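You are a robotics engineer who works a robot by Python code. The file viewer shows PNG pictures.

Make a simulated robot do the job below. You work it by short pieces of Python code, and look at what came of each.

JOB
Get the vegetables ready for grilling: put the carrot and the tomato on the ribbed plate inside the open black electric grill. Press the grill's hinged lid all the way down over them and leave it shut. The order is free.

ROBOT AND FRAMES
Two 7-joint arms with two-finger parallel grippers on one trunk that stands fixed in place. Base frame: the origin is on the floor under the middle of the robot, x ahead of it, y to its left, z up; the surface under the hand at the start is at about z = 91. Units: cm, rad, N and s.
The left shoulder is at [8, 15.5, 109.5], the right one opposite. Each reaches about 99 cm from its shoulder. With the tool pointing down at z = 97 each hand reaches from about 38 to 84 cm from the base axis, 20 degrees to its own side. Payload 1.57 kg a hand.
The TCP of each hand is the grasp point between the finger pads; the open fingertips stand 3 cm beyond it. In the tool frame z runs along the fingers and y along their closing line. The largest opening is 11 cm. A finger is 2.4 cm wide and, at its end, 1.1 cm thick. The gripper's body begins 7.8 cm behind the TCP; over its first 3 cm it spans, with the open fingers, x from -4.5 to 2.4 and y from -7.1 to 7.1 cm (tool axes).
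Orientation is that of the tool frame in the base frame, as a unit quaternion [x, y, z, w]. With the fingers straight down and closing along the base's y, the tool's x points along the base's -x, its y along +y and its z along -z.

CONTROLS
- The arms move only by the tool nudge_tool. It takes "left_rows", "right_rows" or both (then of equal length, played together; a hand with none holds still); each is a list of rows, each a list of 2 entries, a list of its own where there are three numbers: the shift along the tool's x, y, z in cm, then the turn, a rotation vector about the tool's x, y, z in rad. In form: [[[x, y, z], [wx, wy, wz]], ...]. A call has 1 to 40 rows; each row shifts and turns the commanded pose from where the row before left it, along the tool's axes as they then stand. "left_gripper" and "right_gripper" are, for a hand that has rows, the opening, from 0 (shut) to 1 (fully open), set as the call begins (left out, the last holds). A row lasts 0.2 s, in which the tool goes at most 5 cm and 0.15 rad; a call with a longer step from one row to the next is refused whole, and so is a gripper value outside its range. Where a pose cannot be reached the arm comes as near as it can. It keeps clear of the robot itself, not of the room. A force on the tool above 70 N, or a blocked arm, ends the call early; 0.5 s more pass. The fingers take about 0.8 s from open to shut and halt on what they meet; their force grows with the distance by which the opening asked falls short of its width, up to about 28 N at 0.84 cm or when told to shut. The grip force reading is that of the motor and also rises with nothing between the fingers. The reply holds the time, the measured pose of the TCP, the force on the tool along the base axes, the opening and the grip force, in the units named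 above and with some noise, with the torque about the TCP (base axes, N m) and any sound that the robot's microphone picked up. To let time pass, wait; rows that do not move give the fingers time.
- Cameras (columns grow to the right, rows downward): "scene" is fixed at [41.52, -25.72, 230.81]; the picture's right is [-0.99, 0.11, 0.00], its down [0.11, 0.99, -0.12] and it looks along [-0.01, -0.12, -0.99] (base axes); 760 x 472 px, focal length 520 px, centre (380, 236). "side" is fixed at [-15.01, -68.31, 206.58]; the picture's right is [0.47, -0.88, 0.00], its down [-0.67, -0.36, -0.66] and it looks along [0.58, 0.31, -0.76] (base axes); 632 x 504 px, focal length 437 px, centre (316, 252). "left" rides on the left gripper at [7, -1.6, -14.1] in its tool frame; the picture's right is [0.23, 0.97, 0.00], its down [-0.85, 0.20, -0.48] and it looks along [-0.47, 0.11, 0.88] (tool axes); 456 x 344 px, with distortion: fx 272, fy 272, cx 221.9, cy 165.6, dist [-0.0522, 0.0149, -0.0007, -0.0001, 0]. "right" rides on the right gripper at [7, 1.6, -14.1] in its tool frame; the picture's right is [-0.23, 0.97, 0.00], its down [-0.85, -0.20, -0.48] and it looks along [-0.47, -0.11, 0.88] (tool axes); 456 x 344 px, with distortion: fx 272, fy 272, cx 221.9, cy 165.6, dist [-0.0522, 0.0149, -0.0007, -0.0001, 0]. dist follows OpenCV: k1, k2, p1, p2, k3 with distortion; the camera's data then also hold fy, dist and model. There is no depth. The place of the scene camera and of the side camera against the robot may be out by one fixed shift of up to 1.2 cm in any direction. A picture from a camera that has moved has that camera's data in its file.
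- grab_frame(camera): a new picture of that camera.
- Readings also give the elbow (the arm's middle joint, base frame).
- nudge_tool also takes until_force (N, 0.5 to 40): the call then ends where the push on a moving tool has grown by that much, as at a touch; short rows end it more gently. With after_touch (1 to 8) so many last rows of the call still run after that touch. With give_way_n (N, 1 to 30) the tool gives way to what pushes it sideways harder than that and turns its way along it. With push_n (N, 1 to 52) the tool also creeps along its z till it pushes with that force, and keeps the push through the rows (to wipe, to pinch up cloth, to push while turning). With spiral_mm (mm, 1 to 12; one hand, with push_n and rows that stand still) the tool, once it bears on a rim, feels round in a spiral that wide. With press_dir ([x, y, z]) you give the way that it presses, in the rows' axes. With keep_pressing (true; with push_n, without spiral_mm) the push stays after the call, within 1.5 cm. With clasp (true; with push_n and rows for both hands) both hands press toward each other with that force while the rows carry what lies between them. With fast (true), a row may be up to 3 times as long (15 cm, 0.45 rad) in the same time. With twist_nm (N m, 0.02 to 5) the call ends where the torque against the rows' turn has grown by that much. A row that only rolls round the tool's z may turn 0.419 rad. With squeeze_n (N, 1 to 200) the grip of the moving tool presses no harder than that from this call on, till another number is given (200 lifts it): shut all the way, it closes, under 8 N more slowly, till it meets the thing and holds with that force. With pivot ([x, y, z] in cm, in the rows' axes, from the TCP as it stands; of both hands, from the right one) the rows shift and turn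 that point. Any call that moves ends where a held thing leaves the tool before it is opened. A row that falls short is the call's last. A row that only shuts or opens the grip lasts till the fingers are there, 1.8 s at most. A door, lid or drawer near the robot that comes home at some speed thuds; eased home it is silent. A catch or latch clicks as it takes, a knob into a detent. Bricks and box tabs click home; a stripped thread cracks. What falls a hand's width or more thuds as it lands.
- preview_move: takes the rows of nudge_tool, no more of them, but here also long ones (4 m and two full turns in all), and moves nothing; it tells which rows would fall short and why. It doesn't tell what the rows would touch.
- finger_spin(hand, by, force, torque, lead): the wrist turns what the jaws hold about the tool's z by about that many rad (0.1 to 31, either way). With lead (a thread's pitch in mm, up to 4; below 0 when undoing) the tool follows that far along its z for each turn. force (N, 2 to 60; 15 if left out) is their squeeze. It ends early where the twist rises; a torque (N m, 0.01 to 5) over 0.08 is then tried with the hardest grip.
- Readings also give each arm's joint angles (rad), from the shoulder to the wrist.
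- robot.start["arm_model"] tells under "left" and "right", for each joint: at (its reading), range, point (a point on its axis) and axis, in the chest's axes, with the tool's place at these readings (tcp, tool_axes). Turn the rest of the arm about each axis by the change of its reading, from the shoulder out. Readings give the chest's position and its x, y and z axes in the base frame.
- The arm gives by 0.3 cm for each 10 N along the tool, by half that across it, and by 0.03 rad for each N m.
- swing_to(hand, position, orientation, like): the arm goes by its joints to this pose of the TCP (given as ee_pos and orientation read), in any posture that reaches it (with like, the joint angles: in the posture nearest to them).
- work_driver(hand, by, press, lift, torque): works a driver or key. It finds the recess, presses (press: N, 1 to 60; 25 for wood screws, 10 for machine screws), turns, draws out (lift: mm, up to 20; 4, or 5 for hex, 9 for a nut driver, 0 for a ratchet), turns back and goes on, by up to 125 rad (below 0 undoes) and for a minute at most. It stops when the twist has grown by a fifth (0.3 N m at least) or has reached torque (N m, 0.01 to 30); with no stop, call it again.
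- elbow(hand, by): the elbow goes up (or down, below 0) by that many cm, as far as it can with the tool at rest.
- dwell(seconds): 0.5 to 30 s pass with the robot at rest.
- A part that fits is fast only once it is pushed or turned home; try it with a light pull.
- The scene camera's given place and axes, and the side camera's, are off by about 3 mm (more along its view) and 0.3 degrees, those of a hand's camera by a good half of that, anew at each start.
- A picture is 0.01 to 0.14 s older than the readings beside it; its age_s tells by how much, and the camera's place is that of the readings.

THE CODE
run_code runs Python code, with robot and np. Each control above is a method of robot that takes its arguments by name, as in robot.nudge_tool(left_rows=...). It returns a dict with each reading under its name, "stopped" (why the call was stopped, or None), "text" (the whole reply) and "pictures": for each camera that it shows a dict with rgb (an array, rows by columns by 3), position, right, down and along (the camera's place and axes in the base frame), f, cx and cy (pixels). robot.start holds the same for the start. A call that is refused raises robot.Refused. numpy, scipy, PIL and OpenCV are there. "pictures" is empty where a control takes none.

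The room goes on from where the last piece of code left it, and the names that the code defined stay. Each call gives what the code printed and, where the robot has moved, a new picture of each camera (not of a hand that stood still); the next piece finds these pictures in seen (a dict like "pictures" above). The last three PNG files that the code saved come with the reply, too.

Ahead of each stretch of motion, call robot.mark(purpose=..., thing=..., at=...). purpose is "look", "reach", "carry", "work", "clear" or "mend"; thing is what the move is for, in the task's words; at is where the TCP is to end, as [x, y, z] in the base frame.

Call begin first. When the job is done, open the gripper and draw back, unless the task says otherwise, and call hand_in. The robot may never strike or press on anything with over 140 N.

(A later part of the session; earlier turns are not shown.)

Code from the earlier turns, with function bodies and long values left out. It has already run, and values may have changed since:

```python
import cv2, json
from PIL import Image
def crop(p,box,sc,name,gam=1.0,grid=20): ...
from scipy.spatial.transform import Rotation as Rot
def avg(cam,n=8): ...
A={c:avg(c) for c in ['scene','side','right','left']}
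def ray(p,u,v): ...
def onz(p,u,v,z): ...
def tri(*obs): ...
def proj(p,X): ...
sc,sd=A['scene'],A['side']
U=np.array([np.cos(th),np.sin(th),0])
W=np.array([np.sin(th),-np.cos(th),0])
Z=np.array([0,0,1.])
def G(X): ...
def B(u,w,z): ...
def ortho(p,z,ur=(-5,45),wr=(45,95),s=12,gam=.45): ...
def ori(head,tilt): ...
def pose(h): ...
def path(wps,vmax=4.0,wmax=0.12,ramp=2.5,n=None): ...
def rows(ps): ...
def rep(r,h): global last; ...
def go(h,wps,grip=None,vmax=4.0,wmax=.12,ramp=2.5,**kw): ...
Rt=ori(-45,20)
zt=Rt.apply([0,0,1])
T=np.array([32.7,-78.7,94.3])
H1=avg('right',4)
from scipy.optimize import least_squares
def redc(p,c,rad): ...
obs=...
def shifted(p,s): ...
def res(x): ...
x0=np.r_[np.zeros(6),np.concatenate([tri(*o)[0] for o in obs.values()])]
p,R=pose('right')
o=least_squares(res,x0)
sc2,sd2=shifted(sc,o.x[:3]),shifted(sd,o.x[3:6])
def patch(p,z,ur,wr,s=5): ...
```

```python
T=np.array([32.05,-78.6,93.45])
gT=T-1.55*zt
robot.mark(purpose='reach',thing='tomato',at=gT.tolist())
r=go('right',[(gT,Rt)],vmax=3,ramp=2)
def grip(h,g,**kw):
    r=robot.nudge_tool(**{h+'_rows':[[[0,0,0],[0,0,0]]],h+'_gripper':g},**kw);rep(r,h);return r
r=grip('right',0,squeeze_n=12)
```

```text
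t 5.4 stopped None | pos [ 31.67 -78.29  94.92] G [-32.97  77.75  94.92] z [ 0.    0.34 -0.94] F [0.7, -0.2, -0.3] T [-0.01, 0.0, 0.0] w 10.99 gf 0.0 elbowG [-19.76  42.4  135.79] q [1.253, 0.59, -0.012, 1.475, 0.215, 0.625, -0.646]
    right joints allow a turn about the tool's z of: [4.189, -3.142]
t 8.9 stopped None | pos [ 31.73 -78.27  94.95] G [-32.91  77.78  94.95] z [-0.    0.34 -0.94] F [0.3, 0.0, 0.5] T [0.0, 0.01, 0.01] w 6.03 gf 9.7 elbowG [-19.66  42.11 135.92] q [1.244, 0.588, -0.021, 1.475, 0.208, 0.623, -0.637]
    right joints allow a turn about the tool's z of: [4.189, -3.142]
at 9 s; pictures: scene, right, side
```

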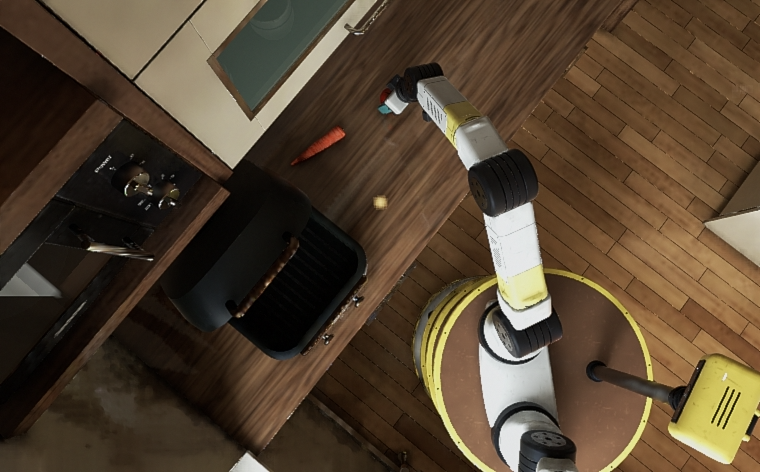

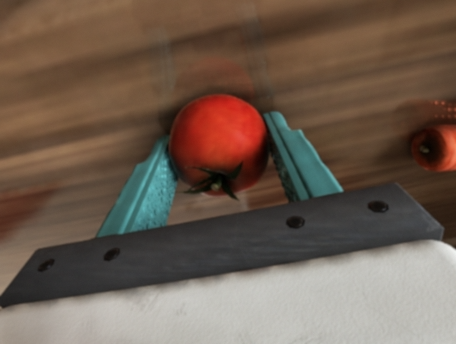

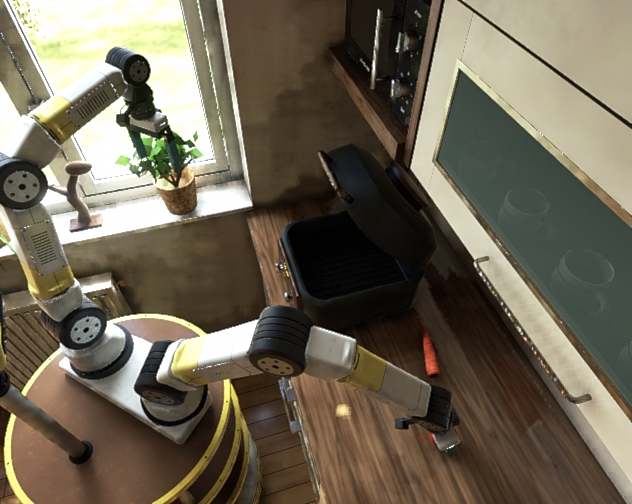

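```python
for n,a,b in [('hL',(235,314),(320,153)),('hR',(296,240),(340,192))]: print(n,G(tri((sc2,*a),(sd2,*b))[0]))
robot.mark(purpose='carry',thing='tomato',at=B(25,66.5,102).tolist())
r=go('right',[(B(-31.5,75.5,101),Rt),(B(-20,67,111),Rt),(B(-3,62,114),Rt),(B(17,62,114),Rt),(B(24.7,64,110),Rt)])
H2=avg('right',8)
crop(H2,(0,0,456,344),2.5,'a.png',.5)
```

```text
hL [ 29.2   64.98 137.7 ]
hR [ 12.38  64.73 138.67]
t 14.0 stopped None | pos [ 62.79 -27.72 110.08] G [ 24.8   64.   110.08] z [ 0.    0.35 -0.94] F [-0.6, 0.2, -0.8] T [0.02, 0.01, -0.01] w 5.99 gf 10.3 elbowG [ -2.23  35.67 143.81] q [0.468, 0.344, 0.529, 1.721, -0.717, 0.97, 1.152]
    right joints allow a turn about the tool's z of: [1.92, -4.363]
at 14 s; pictures: scene, right, side, a.png
```

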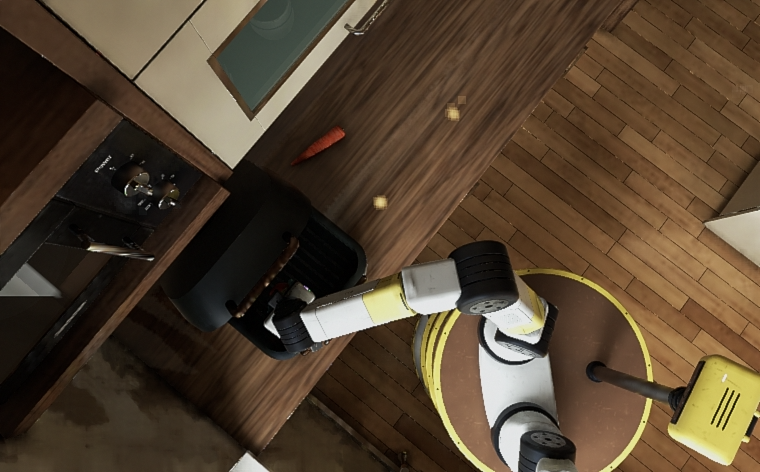

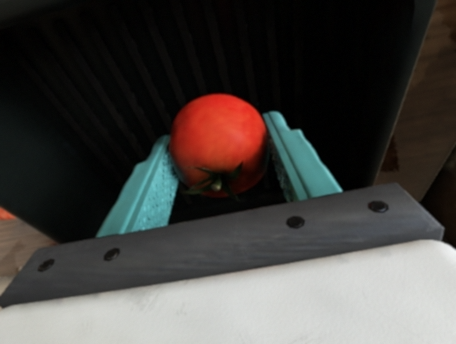

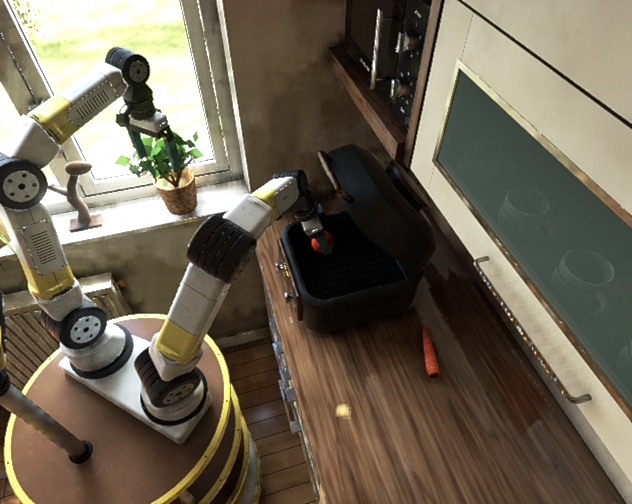

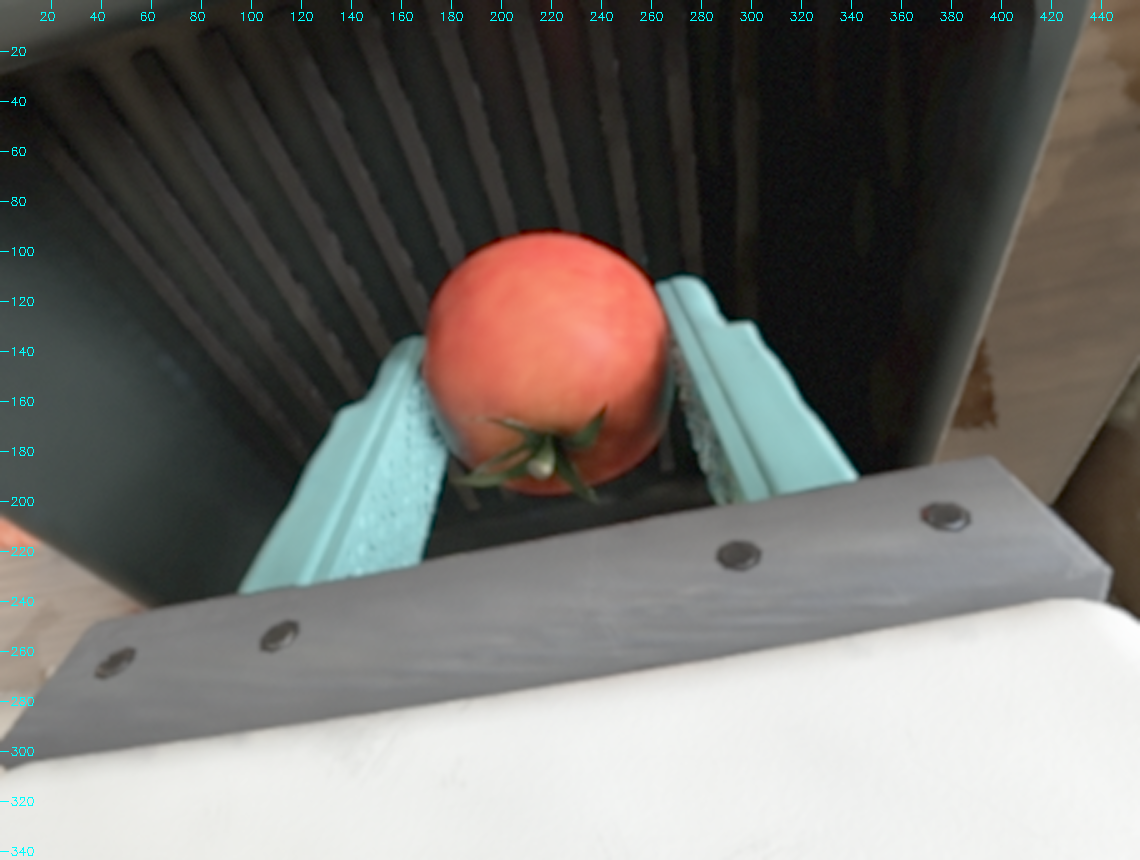

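```python
zs=np.arange(92,104,.2)
c=[(patch(sc2,z,(8,32),(60,65))*patch(H2,z,(8,32),(60,65))).mean() for z in zs]
print(zs[np.argmax(c)],max(c))
from scipy.signal import find_peaks
for z in (96,97,98,99):
    for nm,p in(('sc',sc2),('h',H2)):
        g=patch(p,z,(7,35),(61,65),s=10).mean(0);k,_=find_peaks(g,distance=15,height=0.2);uu=35-k/10;print(z,nm,uu,np.polyfit(np.arange(len(uu)),uu,1)[0].round(3))
z=zs[np.argmax(c)]
Image.fromarray(np.hstack([ortho(sc2,z),ortho(H2,z)])).save('a.png')
```

```text
98.00000000000009 0.5634108
96 sc [33.2 30.8 28.4 26.  23.5 21.1 18.7 16.2 13.8 11.4  9. ] -2.425
96 h [32.9 30.7 28.2 25.7 23.2 20.6 18.2 15.5 13.  10.5  7.9] -2.516
97 sc [33.1 30.6 28.3 25.8 23.5 21.  18.6 16.1 13.8 11.4  9.1] -2.405
97 h [32.6 30.5 28.1 25.7 23.3 20.9 18.5 16.  13.5 11.1  8.6] -2.415
98 sc [32.9 30.5 28.2 25.7 23.4 20.9 18.6 16.1 13.8 11.4  9.1] -2.387
98 h [32.4 30.2 28.1 25.7 23.4 21.1 18.8 16.4 14.1 11.7  9.4] -2.311
99 sc [32.8 30.3 28.1 25.6 23.3 20.9 18.5 16.1 13.8 11.4  9.1] -2.371
99 h [32.1 30.1 28.  25.7 23.6 21.3 19.1 16.8 14.6 12.4 10.1] -2.212
at 14 s; pictures: a.png
```

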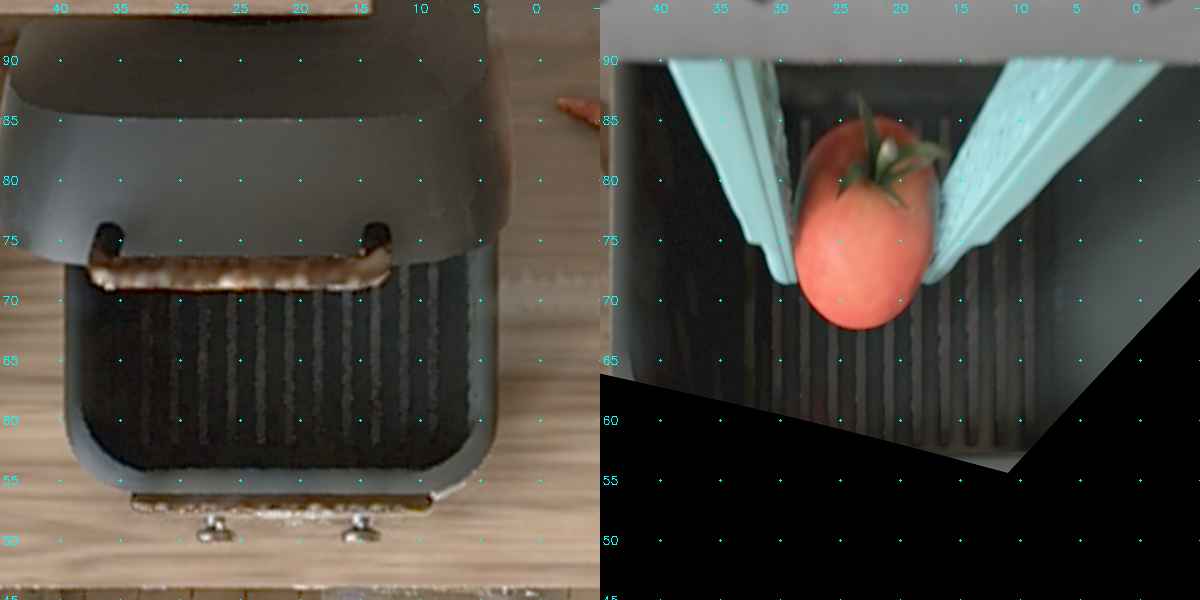

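```python
robot.mark(purpose='carry',thing='tomato',at=B(24.6,68,101.1).tolist())
r=go('right',[(B(24.6,68,102.5),Rt)],vmax=3,ramp=2)
r=go('right',[(B(24.6,68,100.5),Rt)],vmax=.3,ramp=.5,until_force=2.5)
```

```text
t 15.4 stopped None | pos [ 65.68 -30.63 102.59] G [ 24.78  68.1  102.59] z [ 0.    0.34 -0.94] F [-0.2, -0.3, -0.3] T [0.0, 0.01, -0.04] w 5.99 gf 10.1 elbowG [ -0.45  39.97 140.7 ] q [0.457, 0.49, 0.447, 1.707, -0.815, 0.848, 1.194]
    right joints allow a turn about the tool's z of: [3.142, -4.363]
t 17.3 stopped stopped in row 7 (right hand): the force on the tool changed by as much as was asked; the commanded pose now lies on the row's line, as far along as the tool got | pos [ 65.41 -30.76 101.39] G [ 24.5   68.   101.39] z [ 0.    0.34 -0.94] F [-0.6, 0.2, 0.6] T [0.0, -0.04, 0.0] w 5.99 gf 10.5 elbowG [ -0.42  40.71 140.34] q [0.454, 0.499, 0.431, 1.724, -0.831, 0.822, 1.211]
    right joints allow a turn about the tool's z of: [3.316, -4.363]
    stopped in row 7 (right hand): the force on the tool changed by as much as was asked; the commanded pose now lies on the row's line, as far along as the tool got
at 17 s; pictures: scene, right, side
```

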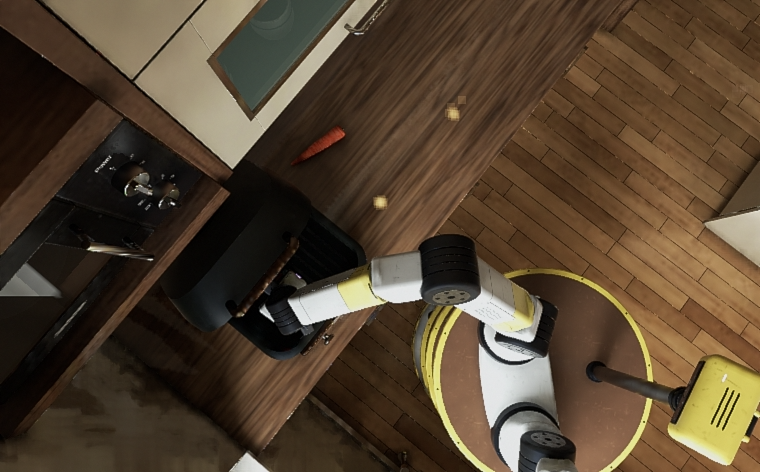

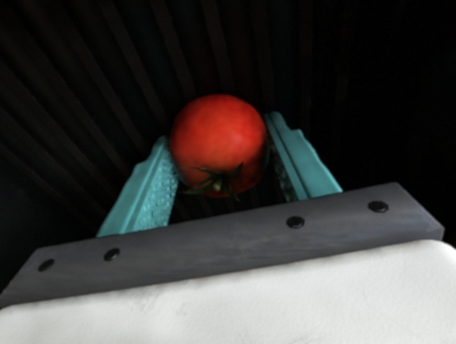

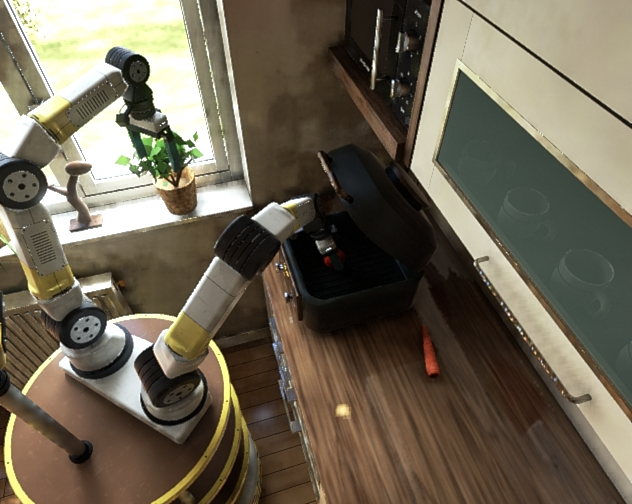

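```python
ctop=np.array([45.86,-71.95,93.0]);ctip=tri((sc2,290.5,164.5),(sd2,423.3,324.5))[0]
ca=(ctip-ctop);L=np.linalg.norm(ca);ca/=L;hc=np.degrees(np.arctan2(ca[1],ca[0]));print(ctip,L,hc)
C=ctop+5.8*ca;Rc=ori(hc,20);zc=Rc.apply([0,0,1]);gC=C-zc*(94.6-C[2])/.94
robot.mark(purpose='clear',thing='tomato',at=B(23.5,64,111).tolist())
r=grip('right',.73)
r=go('right',[(B(24.5,64.8,110),Rt)],ramp=1.5)
H3=r['pictures']['right']
robot.mark(purpose='reach',thing='carrot',at=gC.tolist())
r=go('right',[(B(15,62.5,113),Rt),(B(-3,63,113),ori(-35,20)),(B(-14,72,111),ori(-5,20)),(gC-9*zc,Rc)],grip=.64,wmax=.135)
H4=avg('right',4)
crop(H3,(0,0,456,344),2,'b.png',.6)
crop(H4,(0,0,456,344),2.5,'a.png',.8)
print(proj(H4,[ctop,C,ctip]))
```

```text
[ 61.15 -63.9   91.96] 17.309064879977324 27.752868001804682
t 18.0 stopped None | pos [ 65.42 -30.79 101.4 ] G [ 24.49  68.03 101.4 ] z [ 0.    0.34 -0.94] F [-0.2, 0.4, -0.5] T [-0.01, 0.0, 0.05] w 8.01 gf 0.0 elbowG [ -0.12  40.71 140.39] q [0.454, 0.501, 0.433, 1.723, -0.829, 0.824, 1.21]
    right joints allow a turn about the tool's z of: [3.316, -4.363]
t 19.2 stopped None | pos [ 63.1  -28.59 110.03] G [ 24.4   64.83 110.03] z [ 0.    0.34 -0.94] F [1.7, 0.0, -0.4] T [-0.01, -0.01, -0.02] w 8.01 gf 0.1 elbowG [ -1.84  35.89 143.66] q [0.443, 0.353, 0.482, 1.702, -0.696, 0.967, 1.119]
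    right joints allow a turn about the tool's z of: [2.094, -4.363]
Traceback (most recent call last):
  File "code12", line 8, in <module>
    H3=r['pictures']['right']
       ~~~~~~~~~~~~~^^^^^^^^^
KeyError: 'right'
at 19 s; pictures: scene, right, side
```

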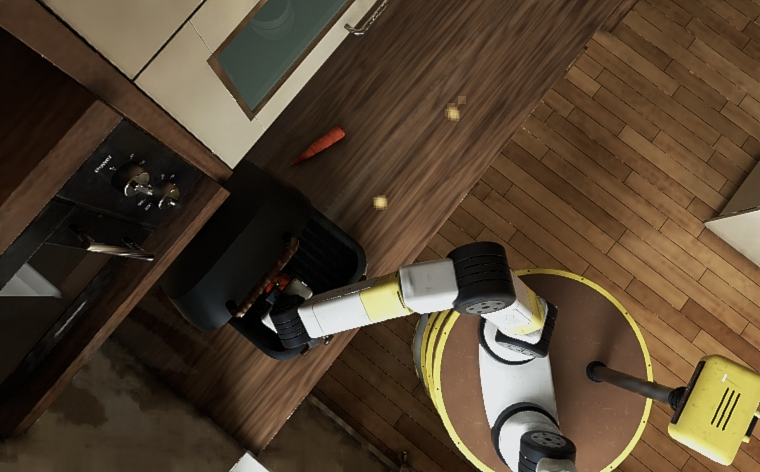

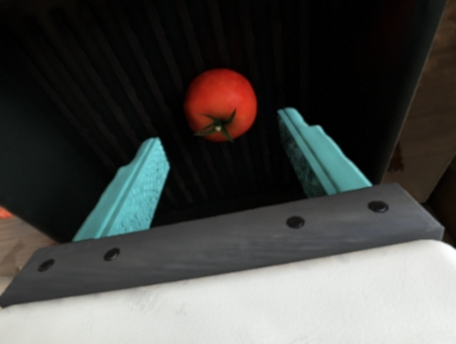

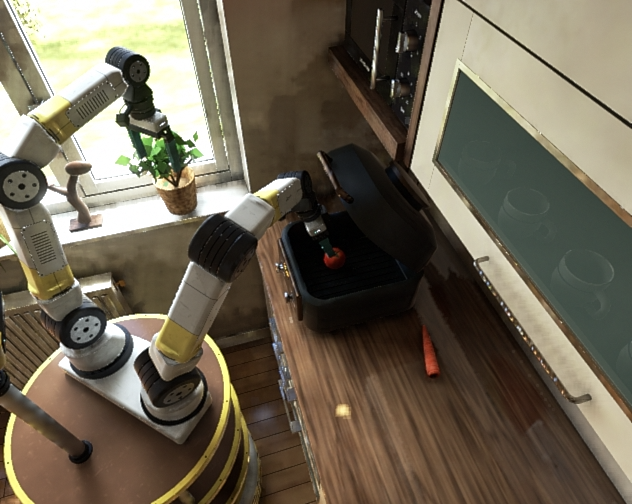

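```python
robot.mark(purpose='reach',thing='carrot',at=gC.tolist())
r=go('right',[(B(15,62.8,112.5),Rt),(B(-3,63,113),ori(-35,20)),(B(-14,72,111),ori(-5,20)),(gC-9*zc,Rc)],grip=.64,wmax=.135)
H4=avg('right',4)
crop(H4,(0,0,456,344),2.5,'a.png',.8)
print(proj(H4,[ctop,C,ctip]))
```

```text
t 23.8 stopped None | pos [ 47.68 -70.72 103.07] G [-16.29  83.72 103.07] z [ 0.31  0.1  -0.94] F [0.1, -0.2, 0.4] T [-0.02, 0.03, -0.03] w 7.14 gf 0.1 elbowG [-17.47  47.04 131.53] q [1.133, 0.737, 0.188, 0.969, 0.133, 1.279, -1.538]
    right joints allow a turn about the tool's z of: [4.887, -1.745]
[[205.75  46.59]
 [221.67 103.7 ]
 [241.22 174.2 ]]
at 24 s; pictures: scene, right, side, a.png
```

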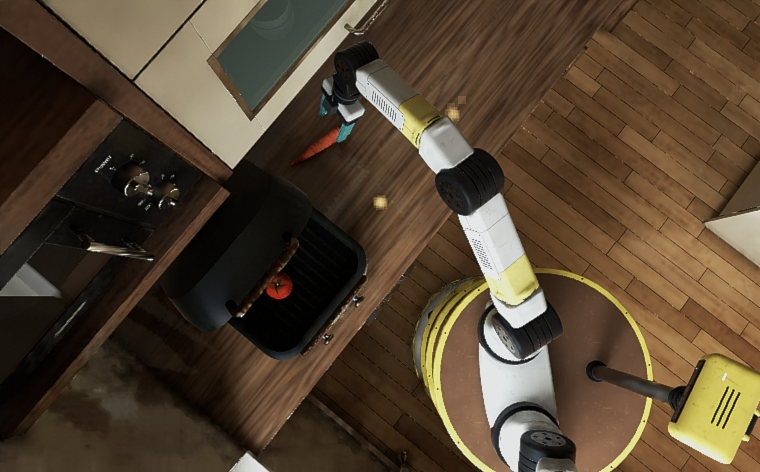

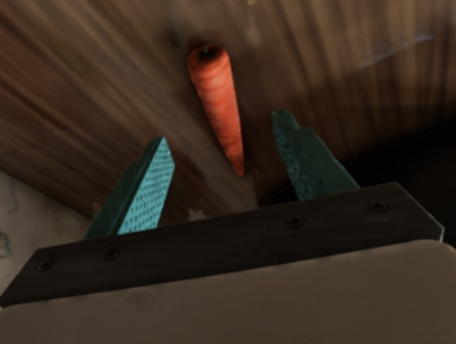

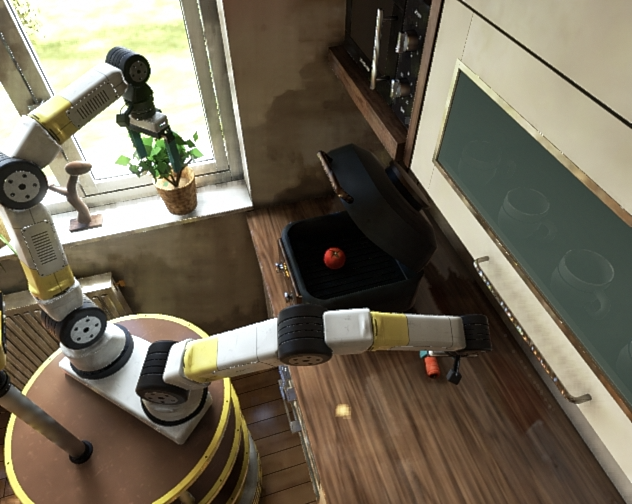

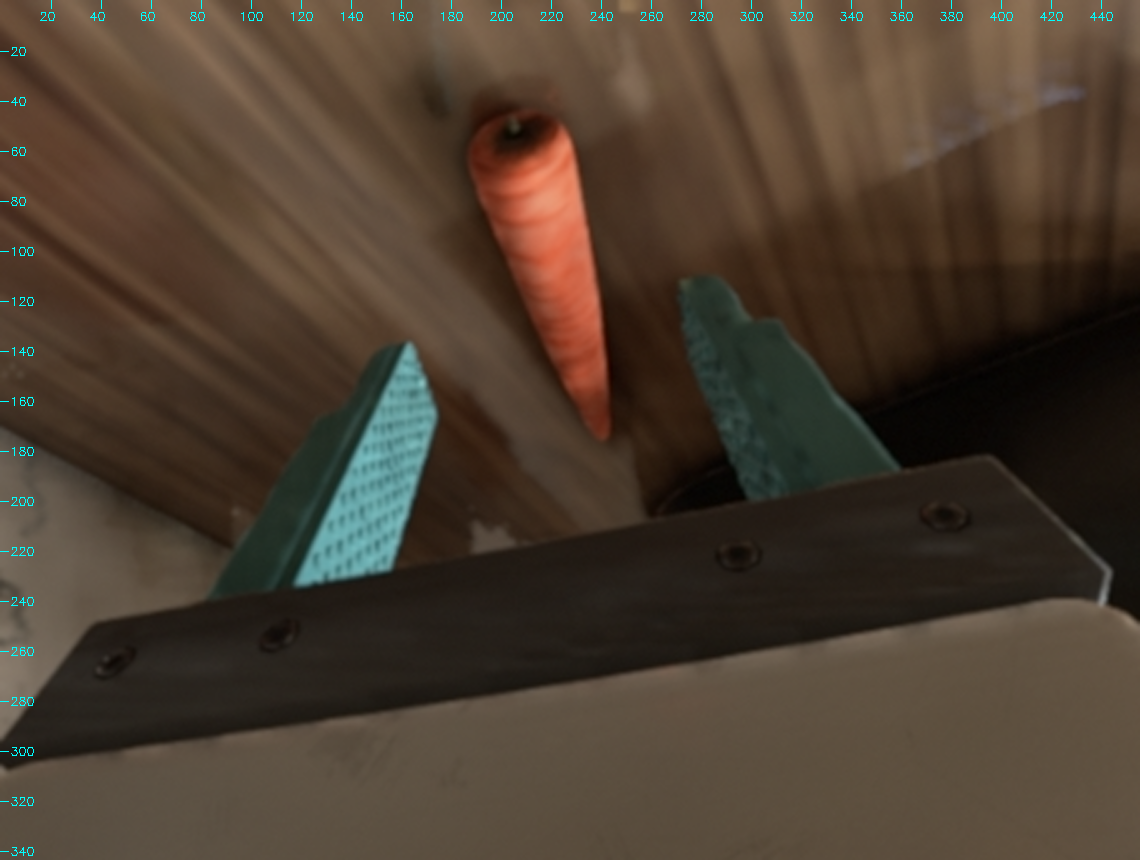

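```python
gC=gC+np.array([ca[0],ca[1],0])*.4;gC[2]=94.6
robot.mark(purpose='reach',thing='carrot',at=gC.tolist())
r=go('right',[(gC,Rc)],vmax=3,ramp=2,grip=.5)
r=grip('right',0,squeeze_n=15)
```

```text
t 25.3 stopped None | pos [ 50.58 -69.43  94.72] G [-13.33  84.86  94.72] z [ 0.33  0.1  -0.94] F [-0.1, -0.1, 0.2] T [0.02, 0.0, 0.03] w 5.48 gf 0.1 elbowG [-16.92  49.38 128.61] q [1.108, 0.827, 0.195, 1.049, 0.14, 1.112, -1.548]
    right joints allow a turn about the tool's z of: [4.887, -1.92]
t 27.2 stopped None | pos [ 50.62 -69.42  94.73] G [-13.29  84.88  94.73] z [ 0.33  0.1  -0.94] F [-0.3, 0.0, 2.2] T [0.06, 0.01, 0.0] w 2.93 gf 13.2 elbowG [-16.84  49.02 128.46] q [1.108, 0.827, 0.195, 1.047, 0.138, 1.114, -1.546]
    right joints allow a turn about the tool's z of: [4.887, -1.92]
at 27 s; pictures: scene, right, side
```

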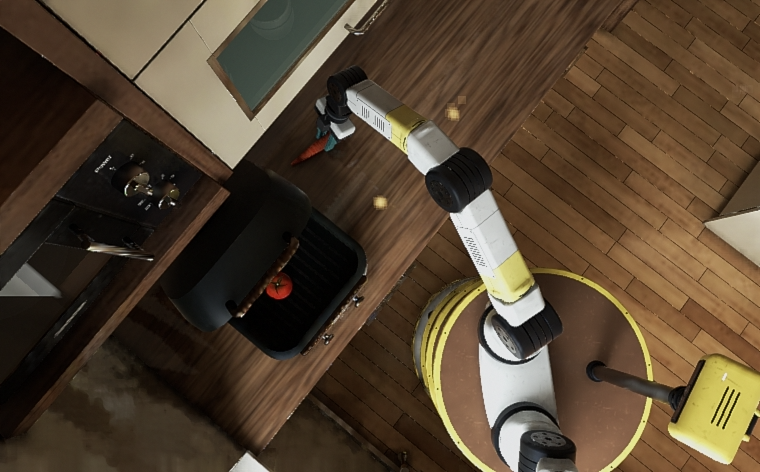

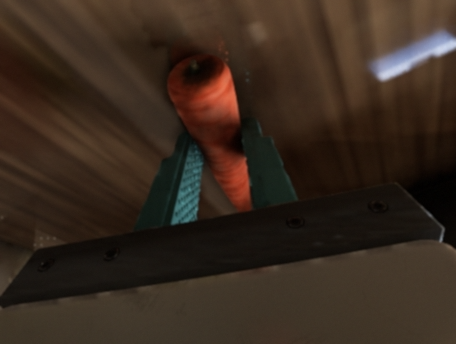

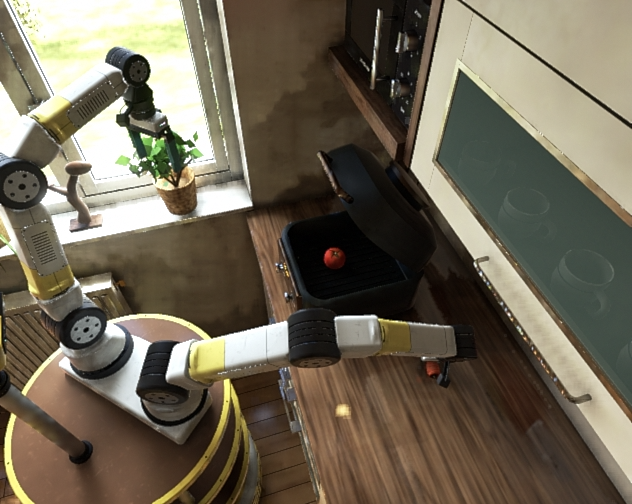

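```python
robot.mark(purpose='carry',thing='carrot',at=B(14.9,67.5,101).tolist())
r=go('right',[(B(-14,82.5,101),ori(hc-4,20)),(B(-12.5,71,110.5),ori(-10,20)),(B(-2,63,113),ori(-39,20)),(B(9,63,112.8),Rt),(B(14.9,65.2,108),Rt)],wmax=.135)
H5=avg('right',6)
crop(H5,(0,0,456,344),2.5,'a.png',.5)
s5=avg('side',4);crop(s5,(250,120,470,340),4.5,'b.png',0.5)
```

```text
t 31.1 stopped None | pos [ 56.57 -35.56 108.28] G [ 14.86  65.15 108.28] z [ 0.01  0.34 -0.94] F [-0.4, 0.0, 0.0] T [-0.01, -0.02, -0.01] w 2.93 gf 13.9 elbowG [ -5.91  32.27 145.64] q [0.583, 0.211, 0.389, 1.892, -0.592, 0.789, 0.915]
    right joints allow a turn about the tool's z of: [2.094, -4.363]
at 31 s; pictures: scene, right, side, a.png, b.png
```

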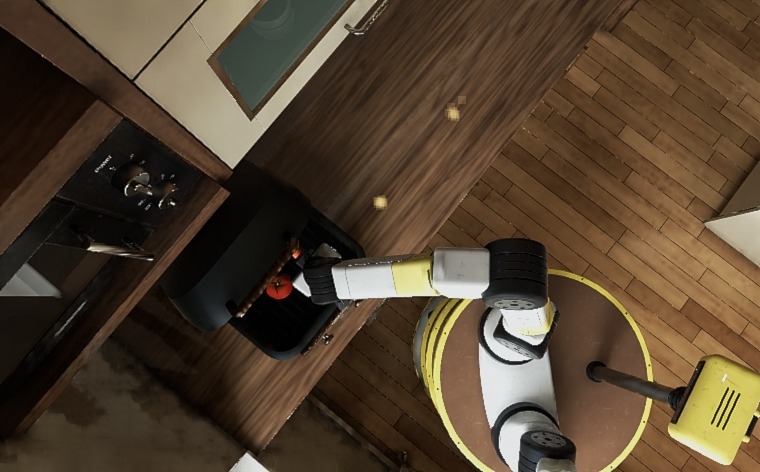

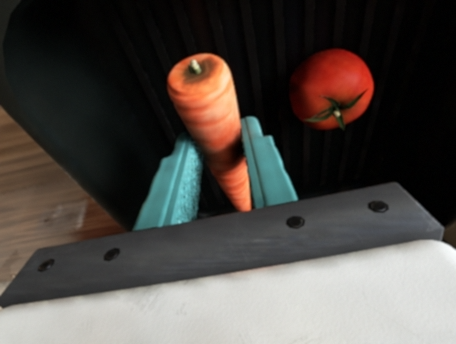

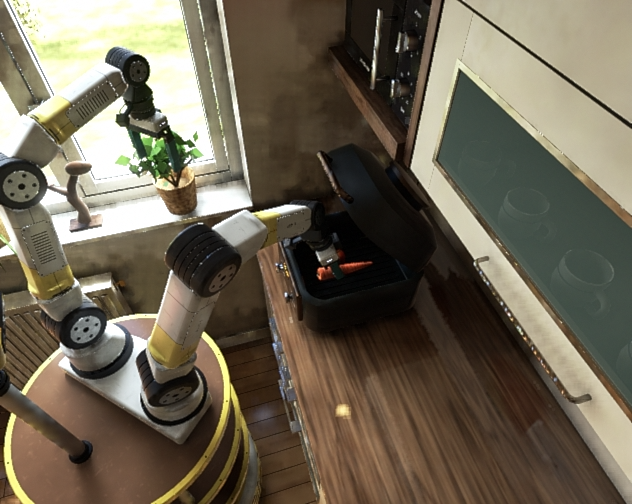

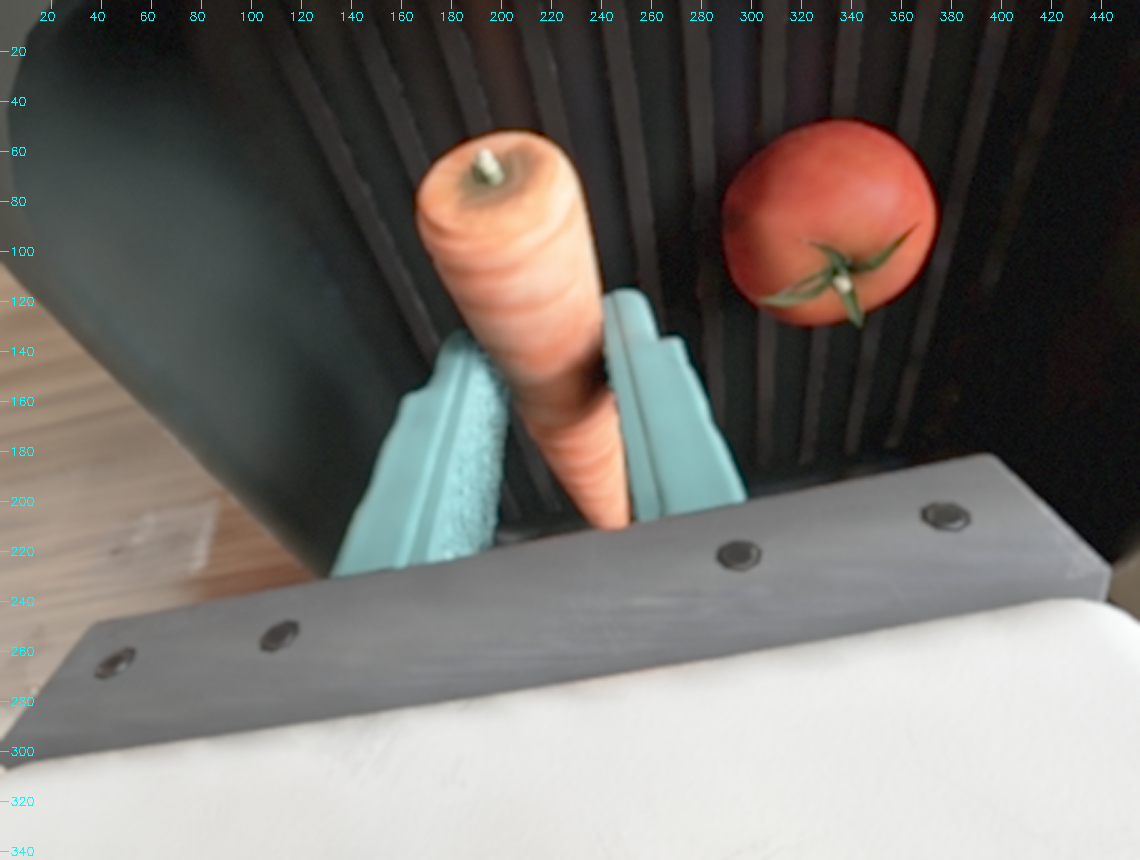

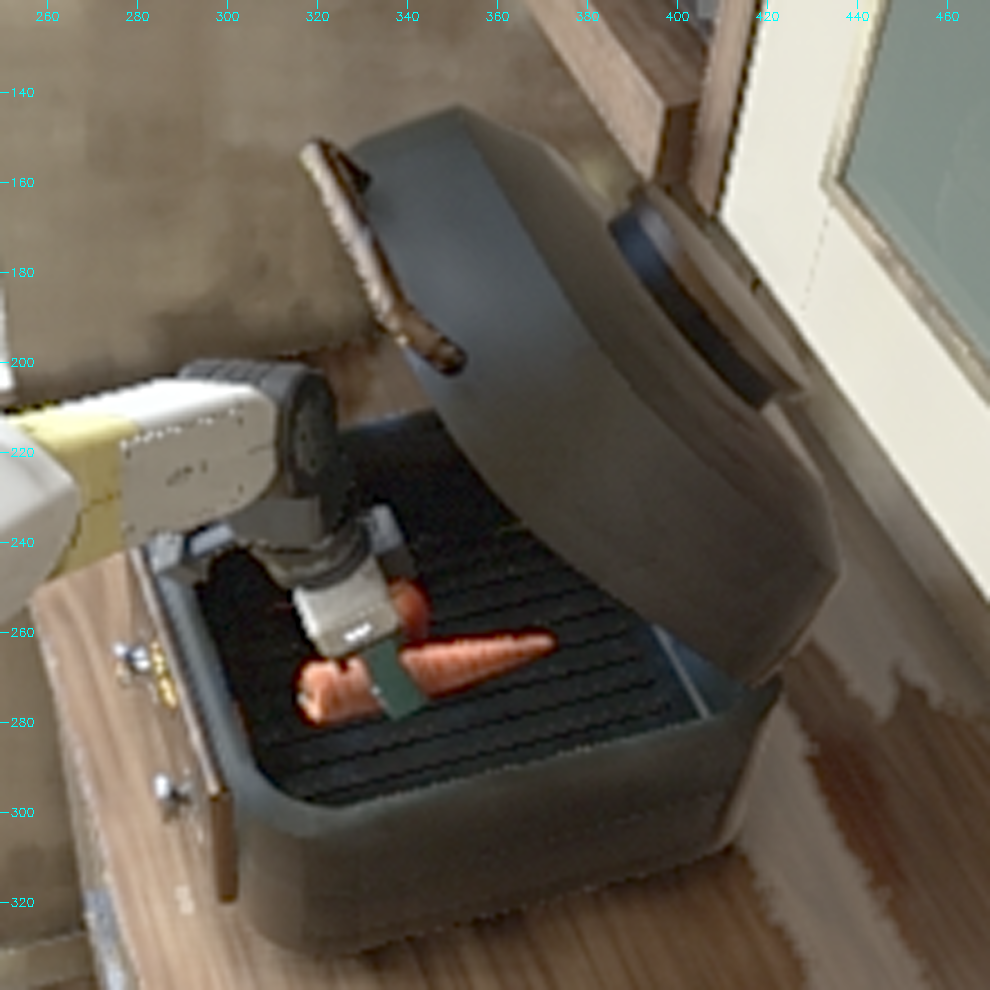

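```python
robot.mark(purpose='carry',thing='carrot',at=B(14.9,67.7,101.1).tolist())
r=go('right',[(B(14.9,67.7,102.4),Rt)],vmax=3,ramp=2)
r=go('right',[(B(14.9,67.7,100.4),Rt)],vmax=.3,ramp=.5,until_force=2.5)
```

```text
t 32.4 stopped None | pos [ 58.3  -37.45 102.16] G [ 14.74  67.71 102.16] z [-0.    0.34 -0.94] F [-0.6, -0.2, 0.2] T [0.0, 0.03, 0.03] w 2.93 gf 13.8 elbowG [ -4.84  36.49 143.63] q [0.593, 0.34, 0.372, 1.899, -0.733, 0.693, 1.028]
    right joints allow a turn about the tool's z of: [3.491, -4.363]
t 34.0 stopped stopped in row 5 (right hand): the force on the tool changed by as much as was asked; the commanded pose now lies on the row's line, as far along as the tool got | pos [ 58.45 -37.37 101.28] G [ 14.91  67.75 101.28] z [-0.    0.34 -0.94] F [0.4, -0.4, -0.7] T [-0.02, 0.02, 0.02] w 2.93 gf 13.5 elbowG [ -4.53  36.83 142.93] q [0.586, 0.356, 0.361, 1.904, -0.75, 0.674, 1.037]
    right joints allow a turn about the tool's z of: [3.491, -4.363]
    stopped in row 5 (right hand): the force on the tool changed by as much as was asked; the commanded pose now lies on the row's line, as far along as the tool got
at 34 s; pictures: scene, right, side
```

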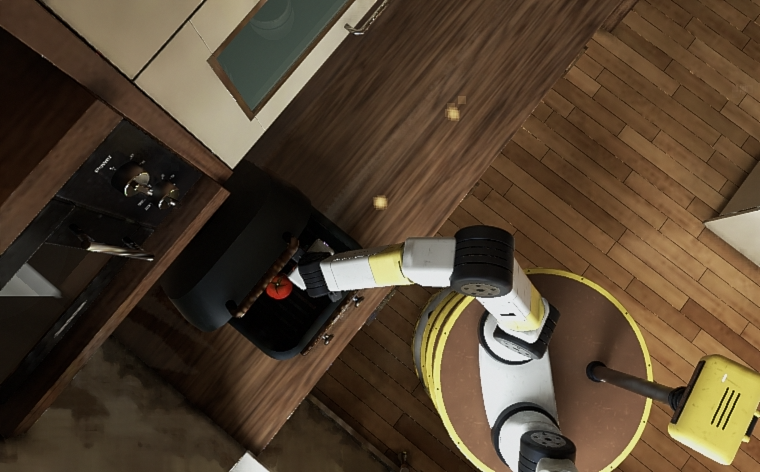

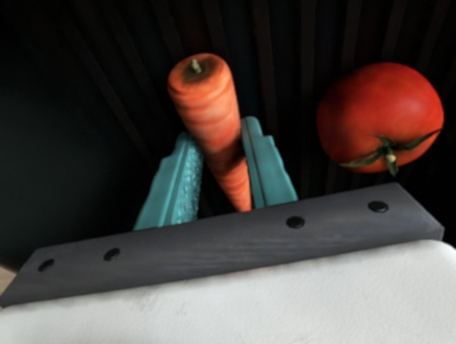

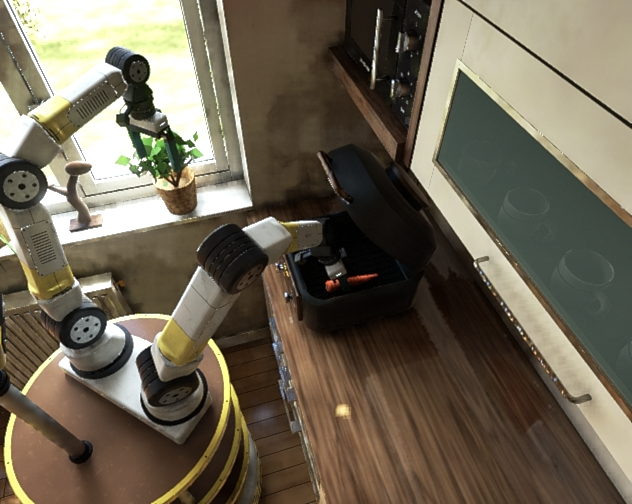

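```python
def onu(p,px,py,u):
    o,d=ray(p,px,py);return G(o+d*(u-o@U)/(d@U))
for px in[(378,246),(395,258),(412,271),(417,272),(422,270),(435,247),(413,306),(400,283),(340,300)]: print(px,onu(sd2,*px,4.4),onu(sd2,*px,6),onu(sd2,*px,8))
# bar axis: middle of the bar in both views
for px in[(247,302),(266,279),(288,251)]: print('sc',G(onz(sc2,*px,138.2)))
for px in[(321.5,158),(328,171),(335,185)]: print('sd',G(onz(sd2,*px,138.2)))
crop(s5,(370,220,450,320),10,'a.png',0.45,grid=10)
def orih(p,s):
    p=np.radians(p);z=np.cos(p)*W-np.sin(p)*Z;x=s*U;return Rot.from_matrix(np.stack([x,np.cross(z,x),z],1))
Hh=np.array([88.8,106.2]);bar0=np.array([64.8,138.2])
def barat(a):
    a=np.radians(a);d=bar0-Hh;return Hh+np.array([d[0]*np.cos(a)-d[1]*np.sin(a),d[0]*np.sin(a)+d[1]*np.cos(a)])
def hp(a,p,s,u=20,back=1.3):
    R=orih(p,s);return (B(u,*barat(a))-back*R.apply([0,0,1]),R)
print(barat(48))
for s in(1,-1):
  for p0,p1 in((55,7),(62,14),(70,22),(55,30)):
    arc=[hp(a,p0+(p1-p0)*a/48,s) for a in np.linspace(0,48,7)]
    seq=[pose('right'),(B(15,64,111),Rt),(B(17,56,124),ori(-45,28)*Rot.from_euler('z',-s*40,degrees=True)),hp(0,p0,s,back=9)]+arc+[hp(48,p1,s,back=8)]
    print('R',s,p0,p1,robot.preview_move(right_rows=rows(seq))['text'])
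    seq=[pose('left'),hp(0,p0,s,back=9)]+arc+[hp(48,p1,s,back=8)]
    print('L',s,p0,p1,robot.preview_move(left_rows=rows(seq))['text'])
print(G((Rt*Rot.from_euler('z',-90,degrees=True)).apply([1,0,0])))
```

```text
(378, 246) [  4.4   72.4  125.96] [  6.    73.28 123.96] [  8.    74.38 121.45]
(395, 258) [  4.4   77.88 119.52] [  6.    78.89 117.36] [  8.    80.16 114.65]
(412, 271) [  4.4   84.07 111.86] [  6.    85.24 109.51] [  8.    86.71 106.56]
(417, 272) [  4.4   85.78 110.8 ] [  6.    86.99 108.42] [  8.    88.51 105.44]
(422, 270) [  4.4   87.23 111.16] [  6.    88.48 108.79] [  8.    90.04 105.83]
(435, 247) [  4.4   89.17 120.14] [  6.    90.47 118.  ] [  8.    92.09 115.31]
(413, 306) [ 4.4  87.8  93.14] [ 6.   89.07 90.32] [ 8.   90.65 86.79]
(400, 283) [  4.4   81.18 107.49] [  6.    82.28 105.03] [  8.    83.65 101.95]
(340, 300) [  4.4   63.41 106.55] [  6.    64.06 104.06] [  8.    64.88 100.95]
sc [ 26.21  64.53 138.2 ]
sc [ 21.03  64.53 138.2 ]
sc [ 14.79  64.69 138.2 ]
sd [ 26.46  64.6  138.2 ]
sd [ 21.05  64.59 138.2 ]
sd [ 15.58  64.58 138.2 ]
[ 48.96 109.78]
R 1 55 7 right hand would fall short: row 9, 10, 11 (row 9: the arm would meet the other arm; short by 5.7 cm and 0.14 rad; no clear posture reaches the last pose from here; it does with the tool turned by [-0.14, -0.122, -0.192] rad about the base axes)
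L 1 55 7 left hand would fall short: row 1, 2, 9 (row 1: the arm is stretched; short by 2.8 cm and 0.157 rad; no clear posture reaches the last pose from here; it does with the tool turned by [0.367, 0.367, 0.0] rad about the base axes)
R 1 62 14 right hand would fall short: row 9, 10, 11 (row 9: the arm would meet the other arm; short by 2.9 cm and 0.07 rad; no clear posture reaches the last pose from here; it does with the tool turned by [0.192, 0.192, 0.0] rad about the base axes)
L 1 62 14 left hand would fall short: row 1, 2, 9 (row 1: the arm is stretched; short by 9.7 cm and 0.506 rad; no clear posture reaches the last pose from here; it does with the tool turned by [0.192, 0.192, 0.0] rad about the base axes)
R 1 70 22 right hand would fall short: row 3, 9, 10, 11 (row 3: joint 6 at its end (1 is at the shoulder); short by 0.5 cm and 0.035 rad; no clear posture reaches the last pose from here; it does with the tool turned by [0.192, 0.192, 0.0] rad about the base axes)
L 1 70 22 left hand would fall short: row 1, 2, 3, 9 (row 1: joint 6 at its end (1 is at the shoulder); short by 16.7 cm and 0.82 rad; no clear posture reaches the last pose from here; it does with the tool turned by [0.192, 0.192, 0.0] rad about the base axes)
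R 1 55 30 right hand would fall short: row 10 (row 10: the arm would meet the other arm; short by 2.8 cm and 0.035 rad; another posture of the arm reaches the last pose)
L 1 55 30 left hand would fall short: row 1, 2 (row 1: the arm is stretched; short by 2.8 cm and 0.157 rad; another posture of the arm reaches the last pose)
R -1 55 7 right hand would fall short: row 10, 11 (row 10: joint 4 at its end (1 is at the shoulder); short by 5.3 cm and 0.122 rad; no clear posture reaches the last pose from here; it does with the tool turned by [-0.14, -0.122, -0.192] rad about the base axes)
L -1 55 7 left hand would fall short: row 1, 2, 9 (row 1: the arm is stretched; short by 3.4 cm and 0.07 rad; no clear posture reaches the last pose from here; it does with the tool turned by [-0.052, 0.052, -0.524] rad about the base axes)
R -1 62 14 right hand would fall short: row 10, 11 (row 10: joint 4 at its end (1 is at the shoulder); short by 3.0 cm and 0.07 rad; no clear posture reaches the last pose from here; it does with the tool turned by [-0.157, -0.105, -0.175] rad about the base axes)
L -1 62 14 left hand would fall short: row 1, 2, 9 (row 1: joint 6 at its end (1 is at the shoulder); short by 12.1 cm and 0.244 rad; no clear posture reaches the last pose from here; it does with the tool turned by [0.105, 0.157, -0.175] rad about the base axes)
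R -1 70 22 right hand would fall short: row 3, 10, 11 (row 3: joint 6 at its end (1 is at the shoulder); short by 0.4 cm and 0.035 rad; no clear posture reaches the last pose from here; it does with the tool turned by [-0.175, -0.087, -0.175] rad about the base axes)
L -1 70 22 left hand would fall short: row 1, 2, 3, 9 (row 1: joint 6 at its end (1 is at the shoulder); short by 18.5 cm and 0.332 rad; no clear posture reaches the last pose from here; it does with the tool turned by [-0.07, 0.07, -0.244] rad about the base axes)
R -1 55 30 every row is in reach
L -1 55 30 left hand would fall short: row 1, 2 (row 1: the arm is stretched; short by 3.4 cm and 0.07 rad; another posture of the arm reaches the last pose)
[-1. -0. -0.]
at 34 s; pictures: scene, side, a.png
```

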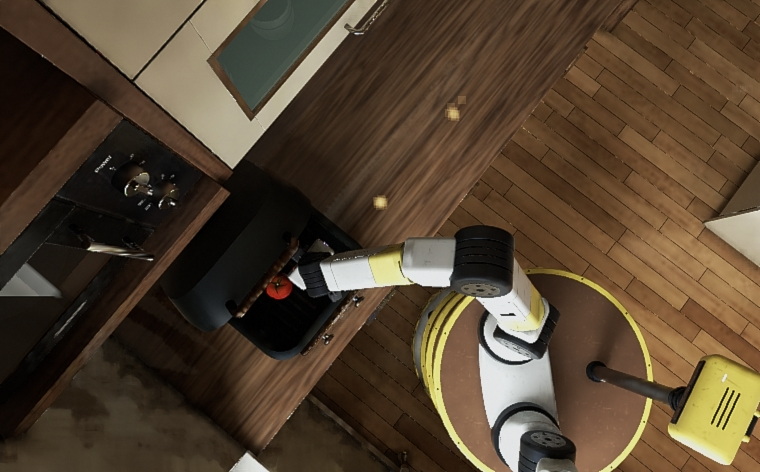

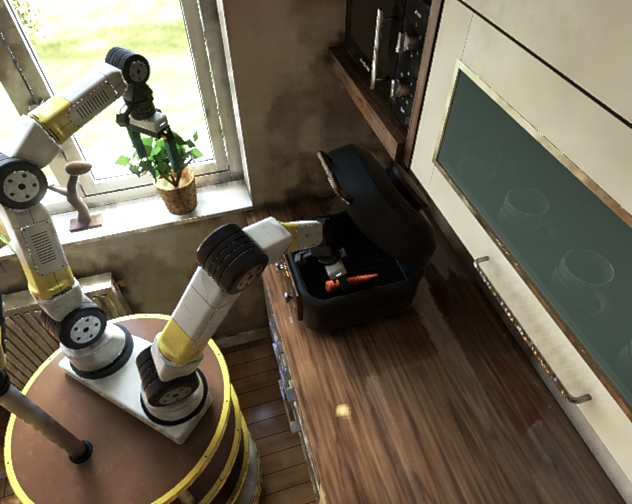

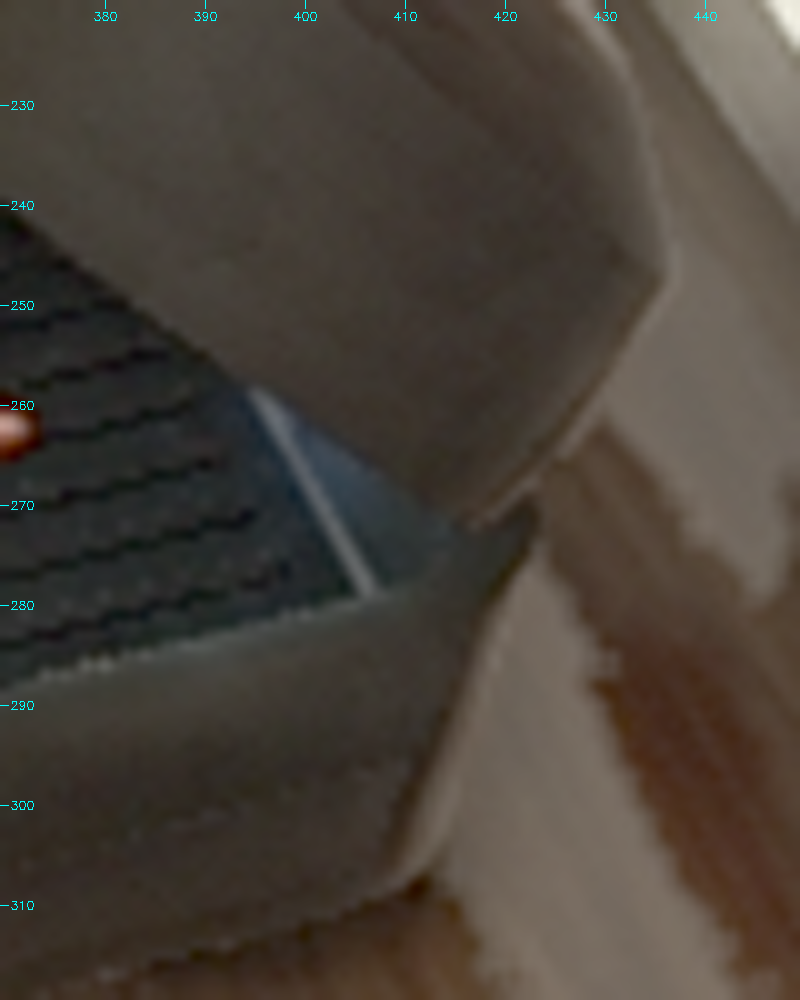

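```python
Hh=np.array([88.9,106.0]);bar0=np.array([64.6,138.2])
import itertools
hand=[[x,y,z] for x in(-1.2,1.2) for y in(-4,4) for z in np.arange(-8,3.1,1)]+[[x,y,z] for x in(-4.5,2.4) for y in(-7.1,0,7.1) for z in(-7.8,-10,-13)]+[[x,y,z] for x in(5,9) for y in(-.5,3.6) for z in(-13,-17)]+[[5.5*np.cos(a),5.5*np.sin(a),z] for a in np.arange(0,6.3,.4) for z in np.arange(-28,-13,2)]
hand=np.array(hand)
lid=np.array([[88.9,106],[66.2,133],[63.5,137.8],[64.5,139.4],[74,140],[97,114]],np.float32)
base=np.array([[52.3,91],[52.3,106],[55.6,106],[55.6,91]],np.float32)
def clr(ps):
    out=[]
    for p,R in ps:
        X=p+R.apply(hand);wz=np.stack([X@W,X[:,2]],1)
        out.append([min(-cv2.pointPolygonTest(P_,(float(a),float(b)),True) for a,b in wz) for P_ in(lid,base)])
    return np.array(out).T
rz=lambda a:Rot.from_euler('z',a,degrees=True)
p0,p1=60,30
wl=[(B(15,64,110),Rt),(B(17,55.5,124),ori(-45,25)*rz(35)),(B(19.3,55,138),ori(-45,31)*rz(75)),hp(0,p0-4,-1,back=7.5)]
ps=path([pose('right')]+wl,wmax=.135);print(len(ps));print(clr(ps))
arc=[hp(a,p0+(p1-p0)*a/50,-1) for a in np.linspace(0,52,8)]
print(robot.preview_move(right_rows=rows(ps+arc+[hp(50,p1+3,-1,back=6.5),(B(12,42,122),orih(55,-1))]))['text'])
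```

```text
38
[[ 4.42  4.16  3.75  3.36  3.92  5.27  6.43  6.24  6.07  5.13  4.31  5.21
   5.97  4.69  3.43  4.01  4.33  4.46  4.55  4.62  4.67  4.7   4.74  4.78
   4.83  4.63  4.42  4.33  4.32  4.2   4.09  4.09  4.18  4.34  4.5   4.62
   4.68  4.7 ]
 [ 4.42  5.17  7.38  8.3   7.77  7.2   8.17  9.91 11.97 14.38 16.88 19.26
  21.63 24.07 26.86 30.06 31.17 31.84 32.37 32.83 33.25 33.66 34.08 34.51
  34.94 34.73 34.53 34.33 34.15 34.   33.87 33.77 33.71 33.69 33.71 33.77
  33.82 33.84]]
Traceback (most recent call last):
  File "code18", line 19, in <module>
    print(robot.preview_move(right_rows=rows(ps+arc+[hp(50,p1+3,-1,back=6.5),(B(12,42,122),orih(55,-1))]))['text'])
          ~~~~~~~~~~~~~~~~~~^^^^^^^^^^^^^^^^^^^^^^^^^^^^^^^^^^^^^^^^^^^^^^^^^^^^^^^^^^^^^^^^^^^^^^^^^^^^^^
Refused: the rows must be a list of 1 to 40 entries
at 34 s; pictures: none, as the robot has not moved
```

```python
wl=[(B(15,64,110),Rt),(B(17,55.5,124),ori(-45,25)*rz(-35)),(B(19.3,55,138),ori(-45,31)*rz(-75)),hp(0,p0-4,-1,back=7.5)]
ps=path([pose('right')]+wl,wmax=.135);print(len(ps));print(clr(ps))
print(robot.preview_move(right_rows=rows(ps+arc+[hp(50,p1+3,-1,back=6.5),(B(12,42,122),orih(55,-1))]))['text'])
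```

```text
19
[[ 4.42  4.18  3.79  3.39  3.88  5.04  6.38  6.28  6.13  5.44  4.36  4.84
   6.35  5.11  3.75  3.18  2.96  4.18  4.7 ]
 [ 4.42  5.14  7.29  8.31  7.84  7.19  7.97  9.58 11.52 13.74 16.25 18.63
  20.97 23.38 25.96 28.82 31.62 33.26 33.84]]
every row is in reach
at 34 s; pictures: scene, side
```

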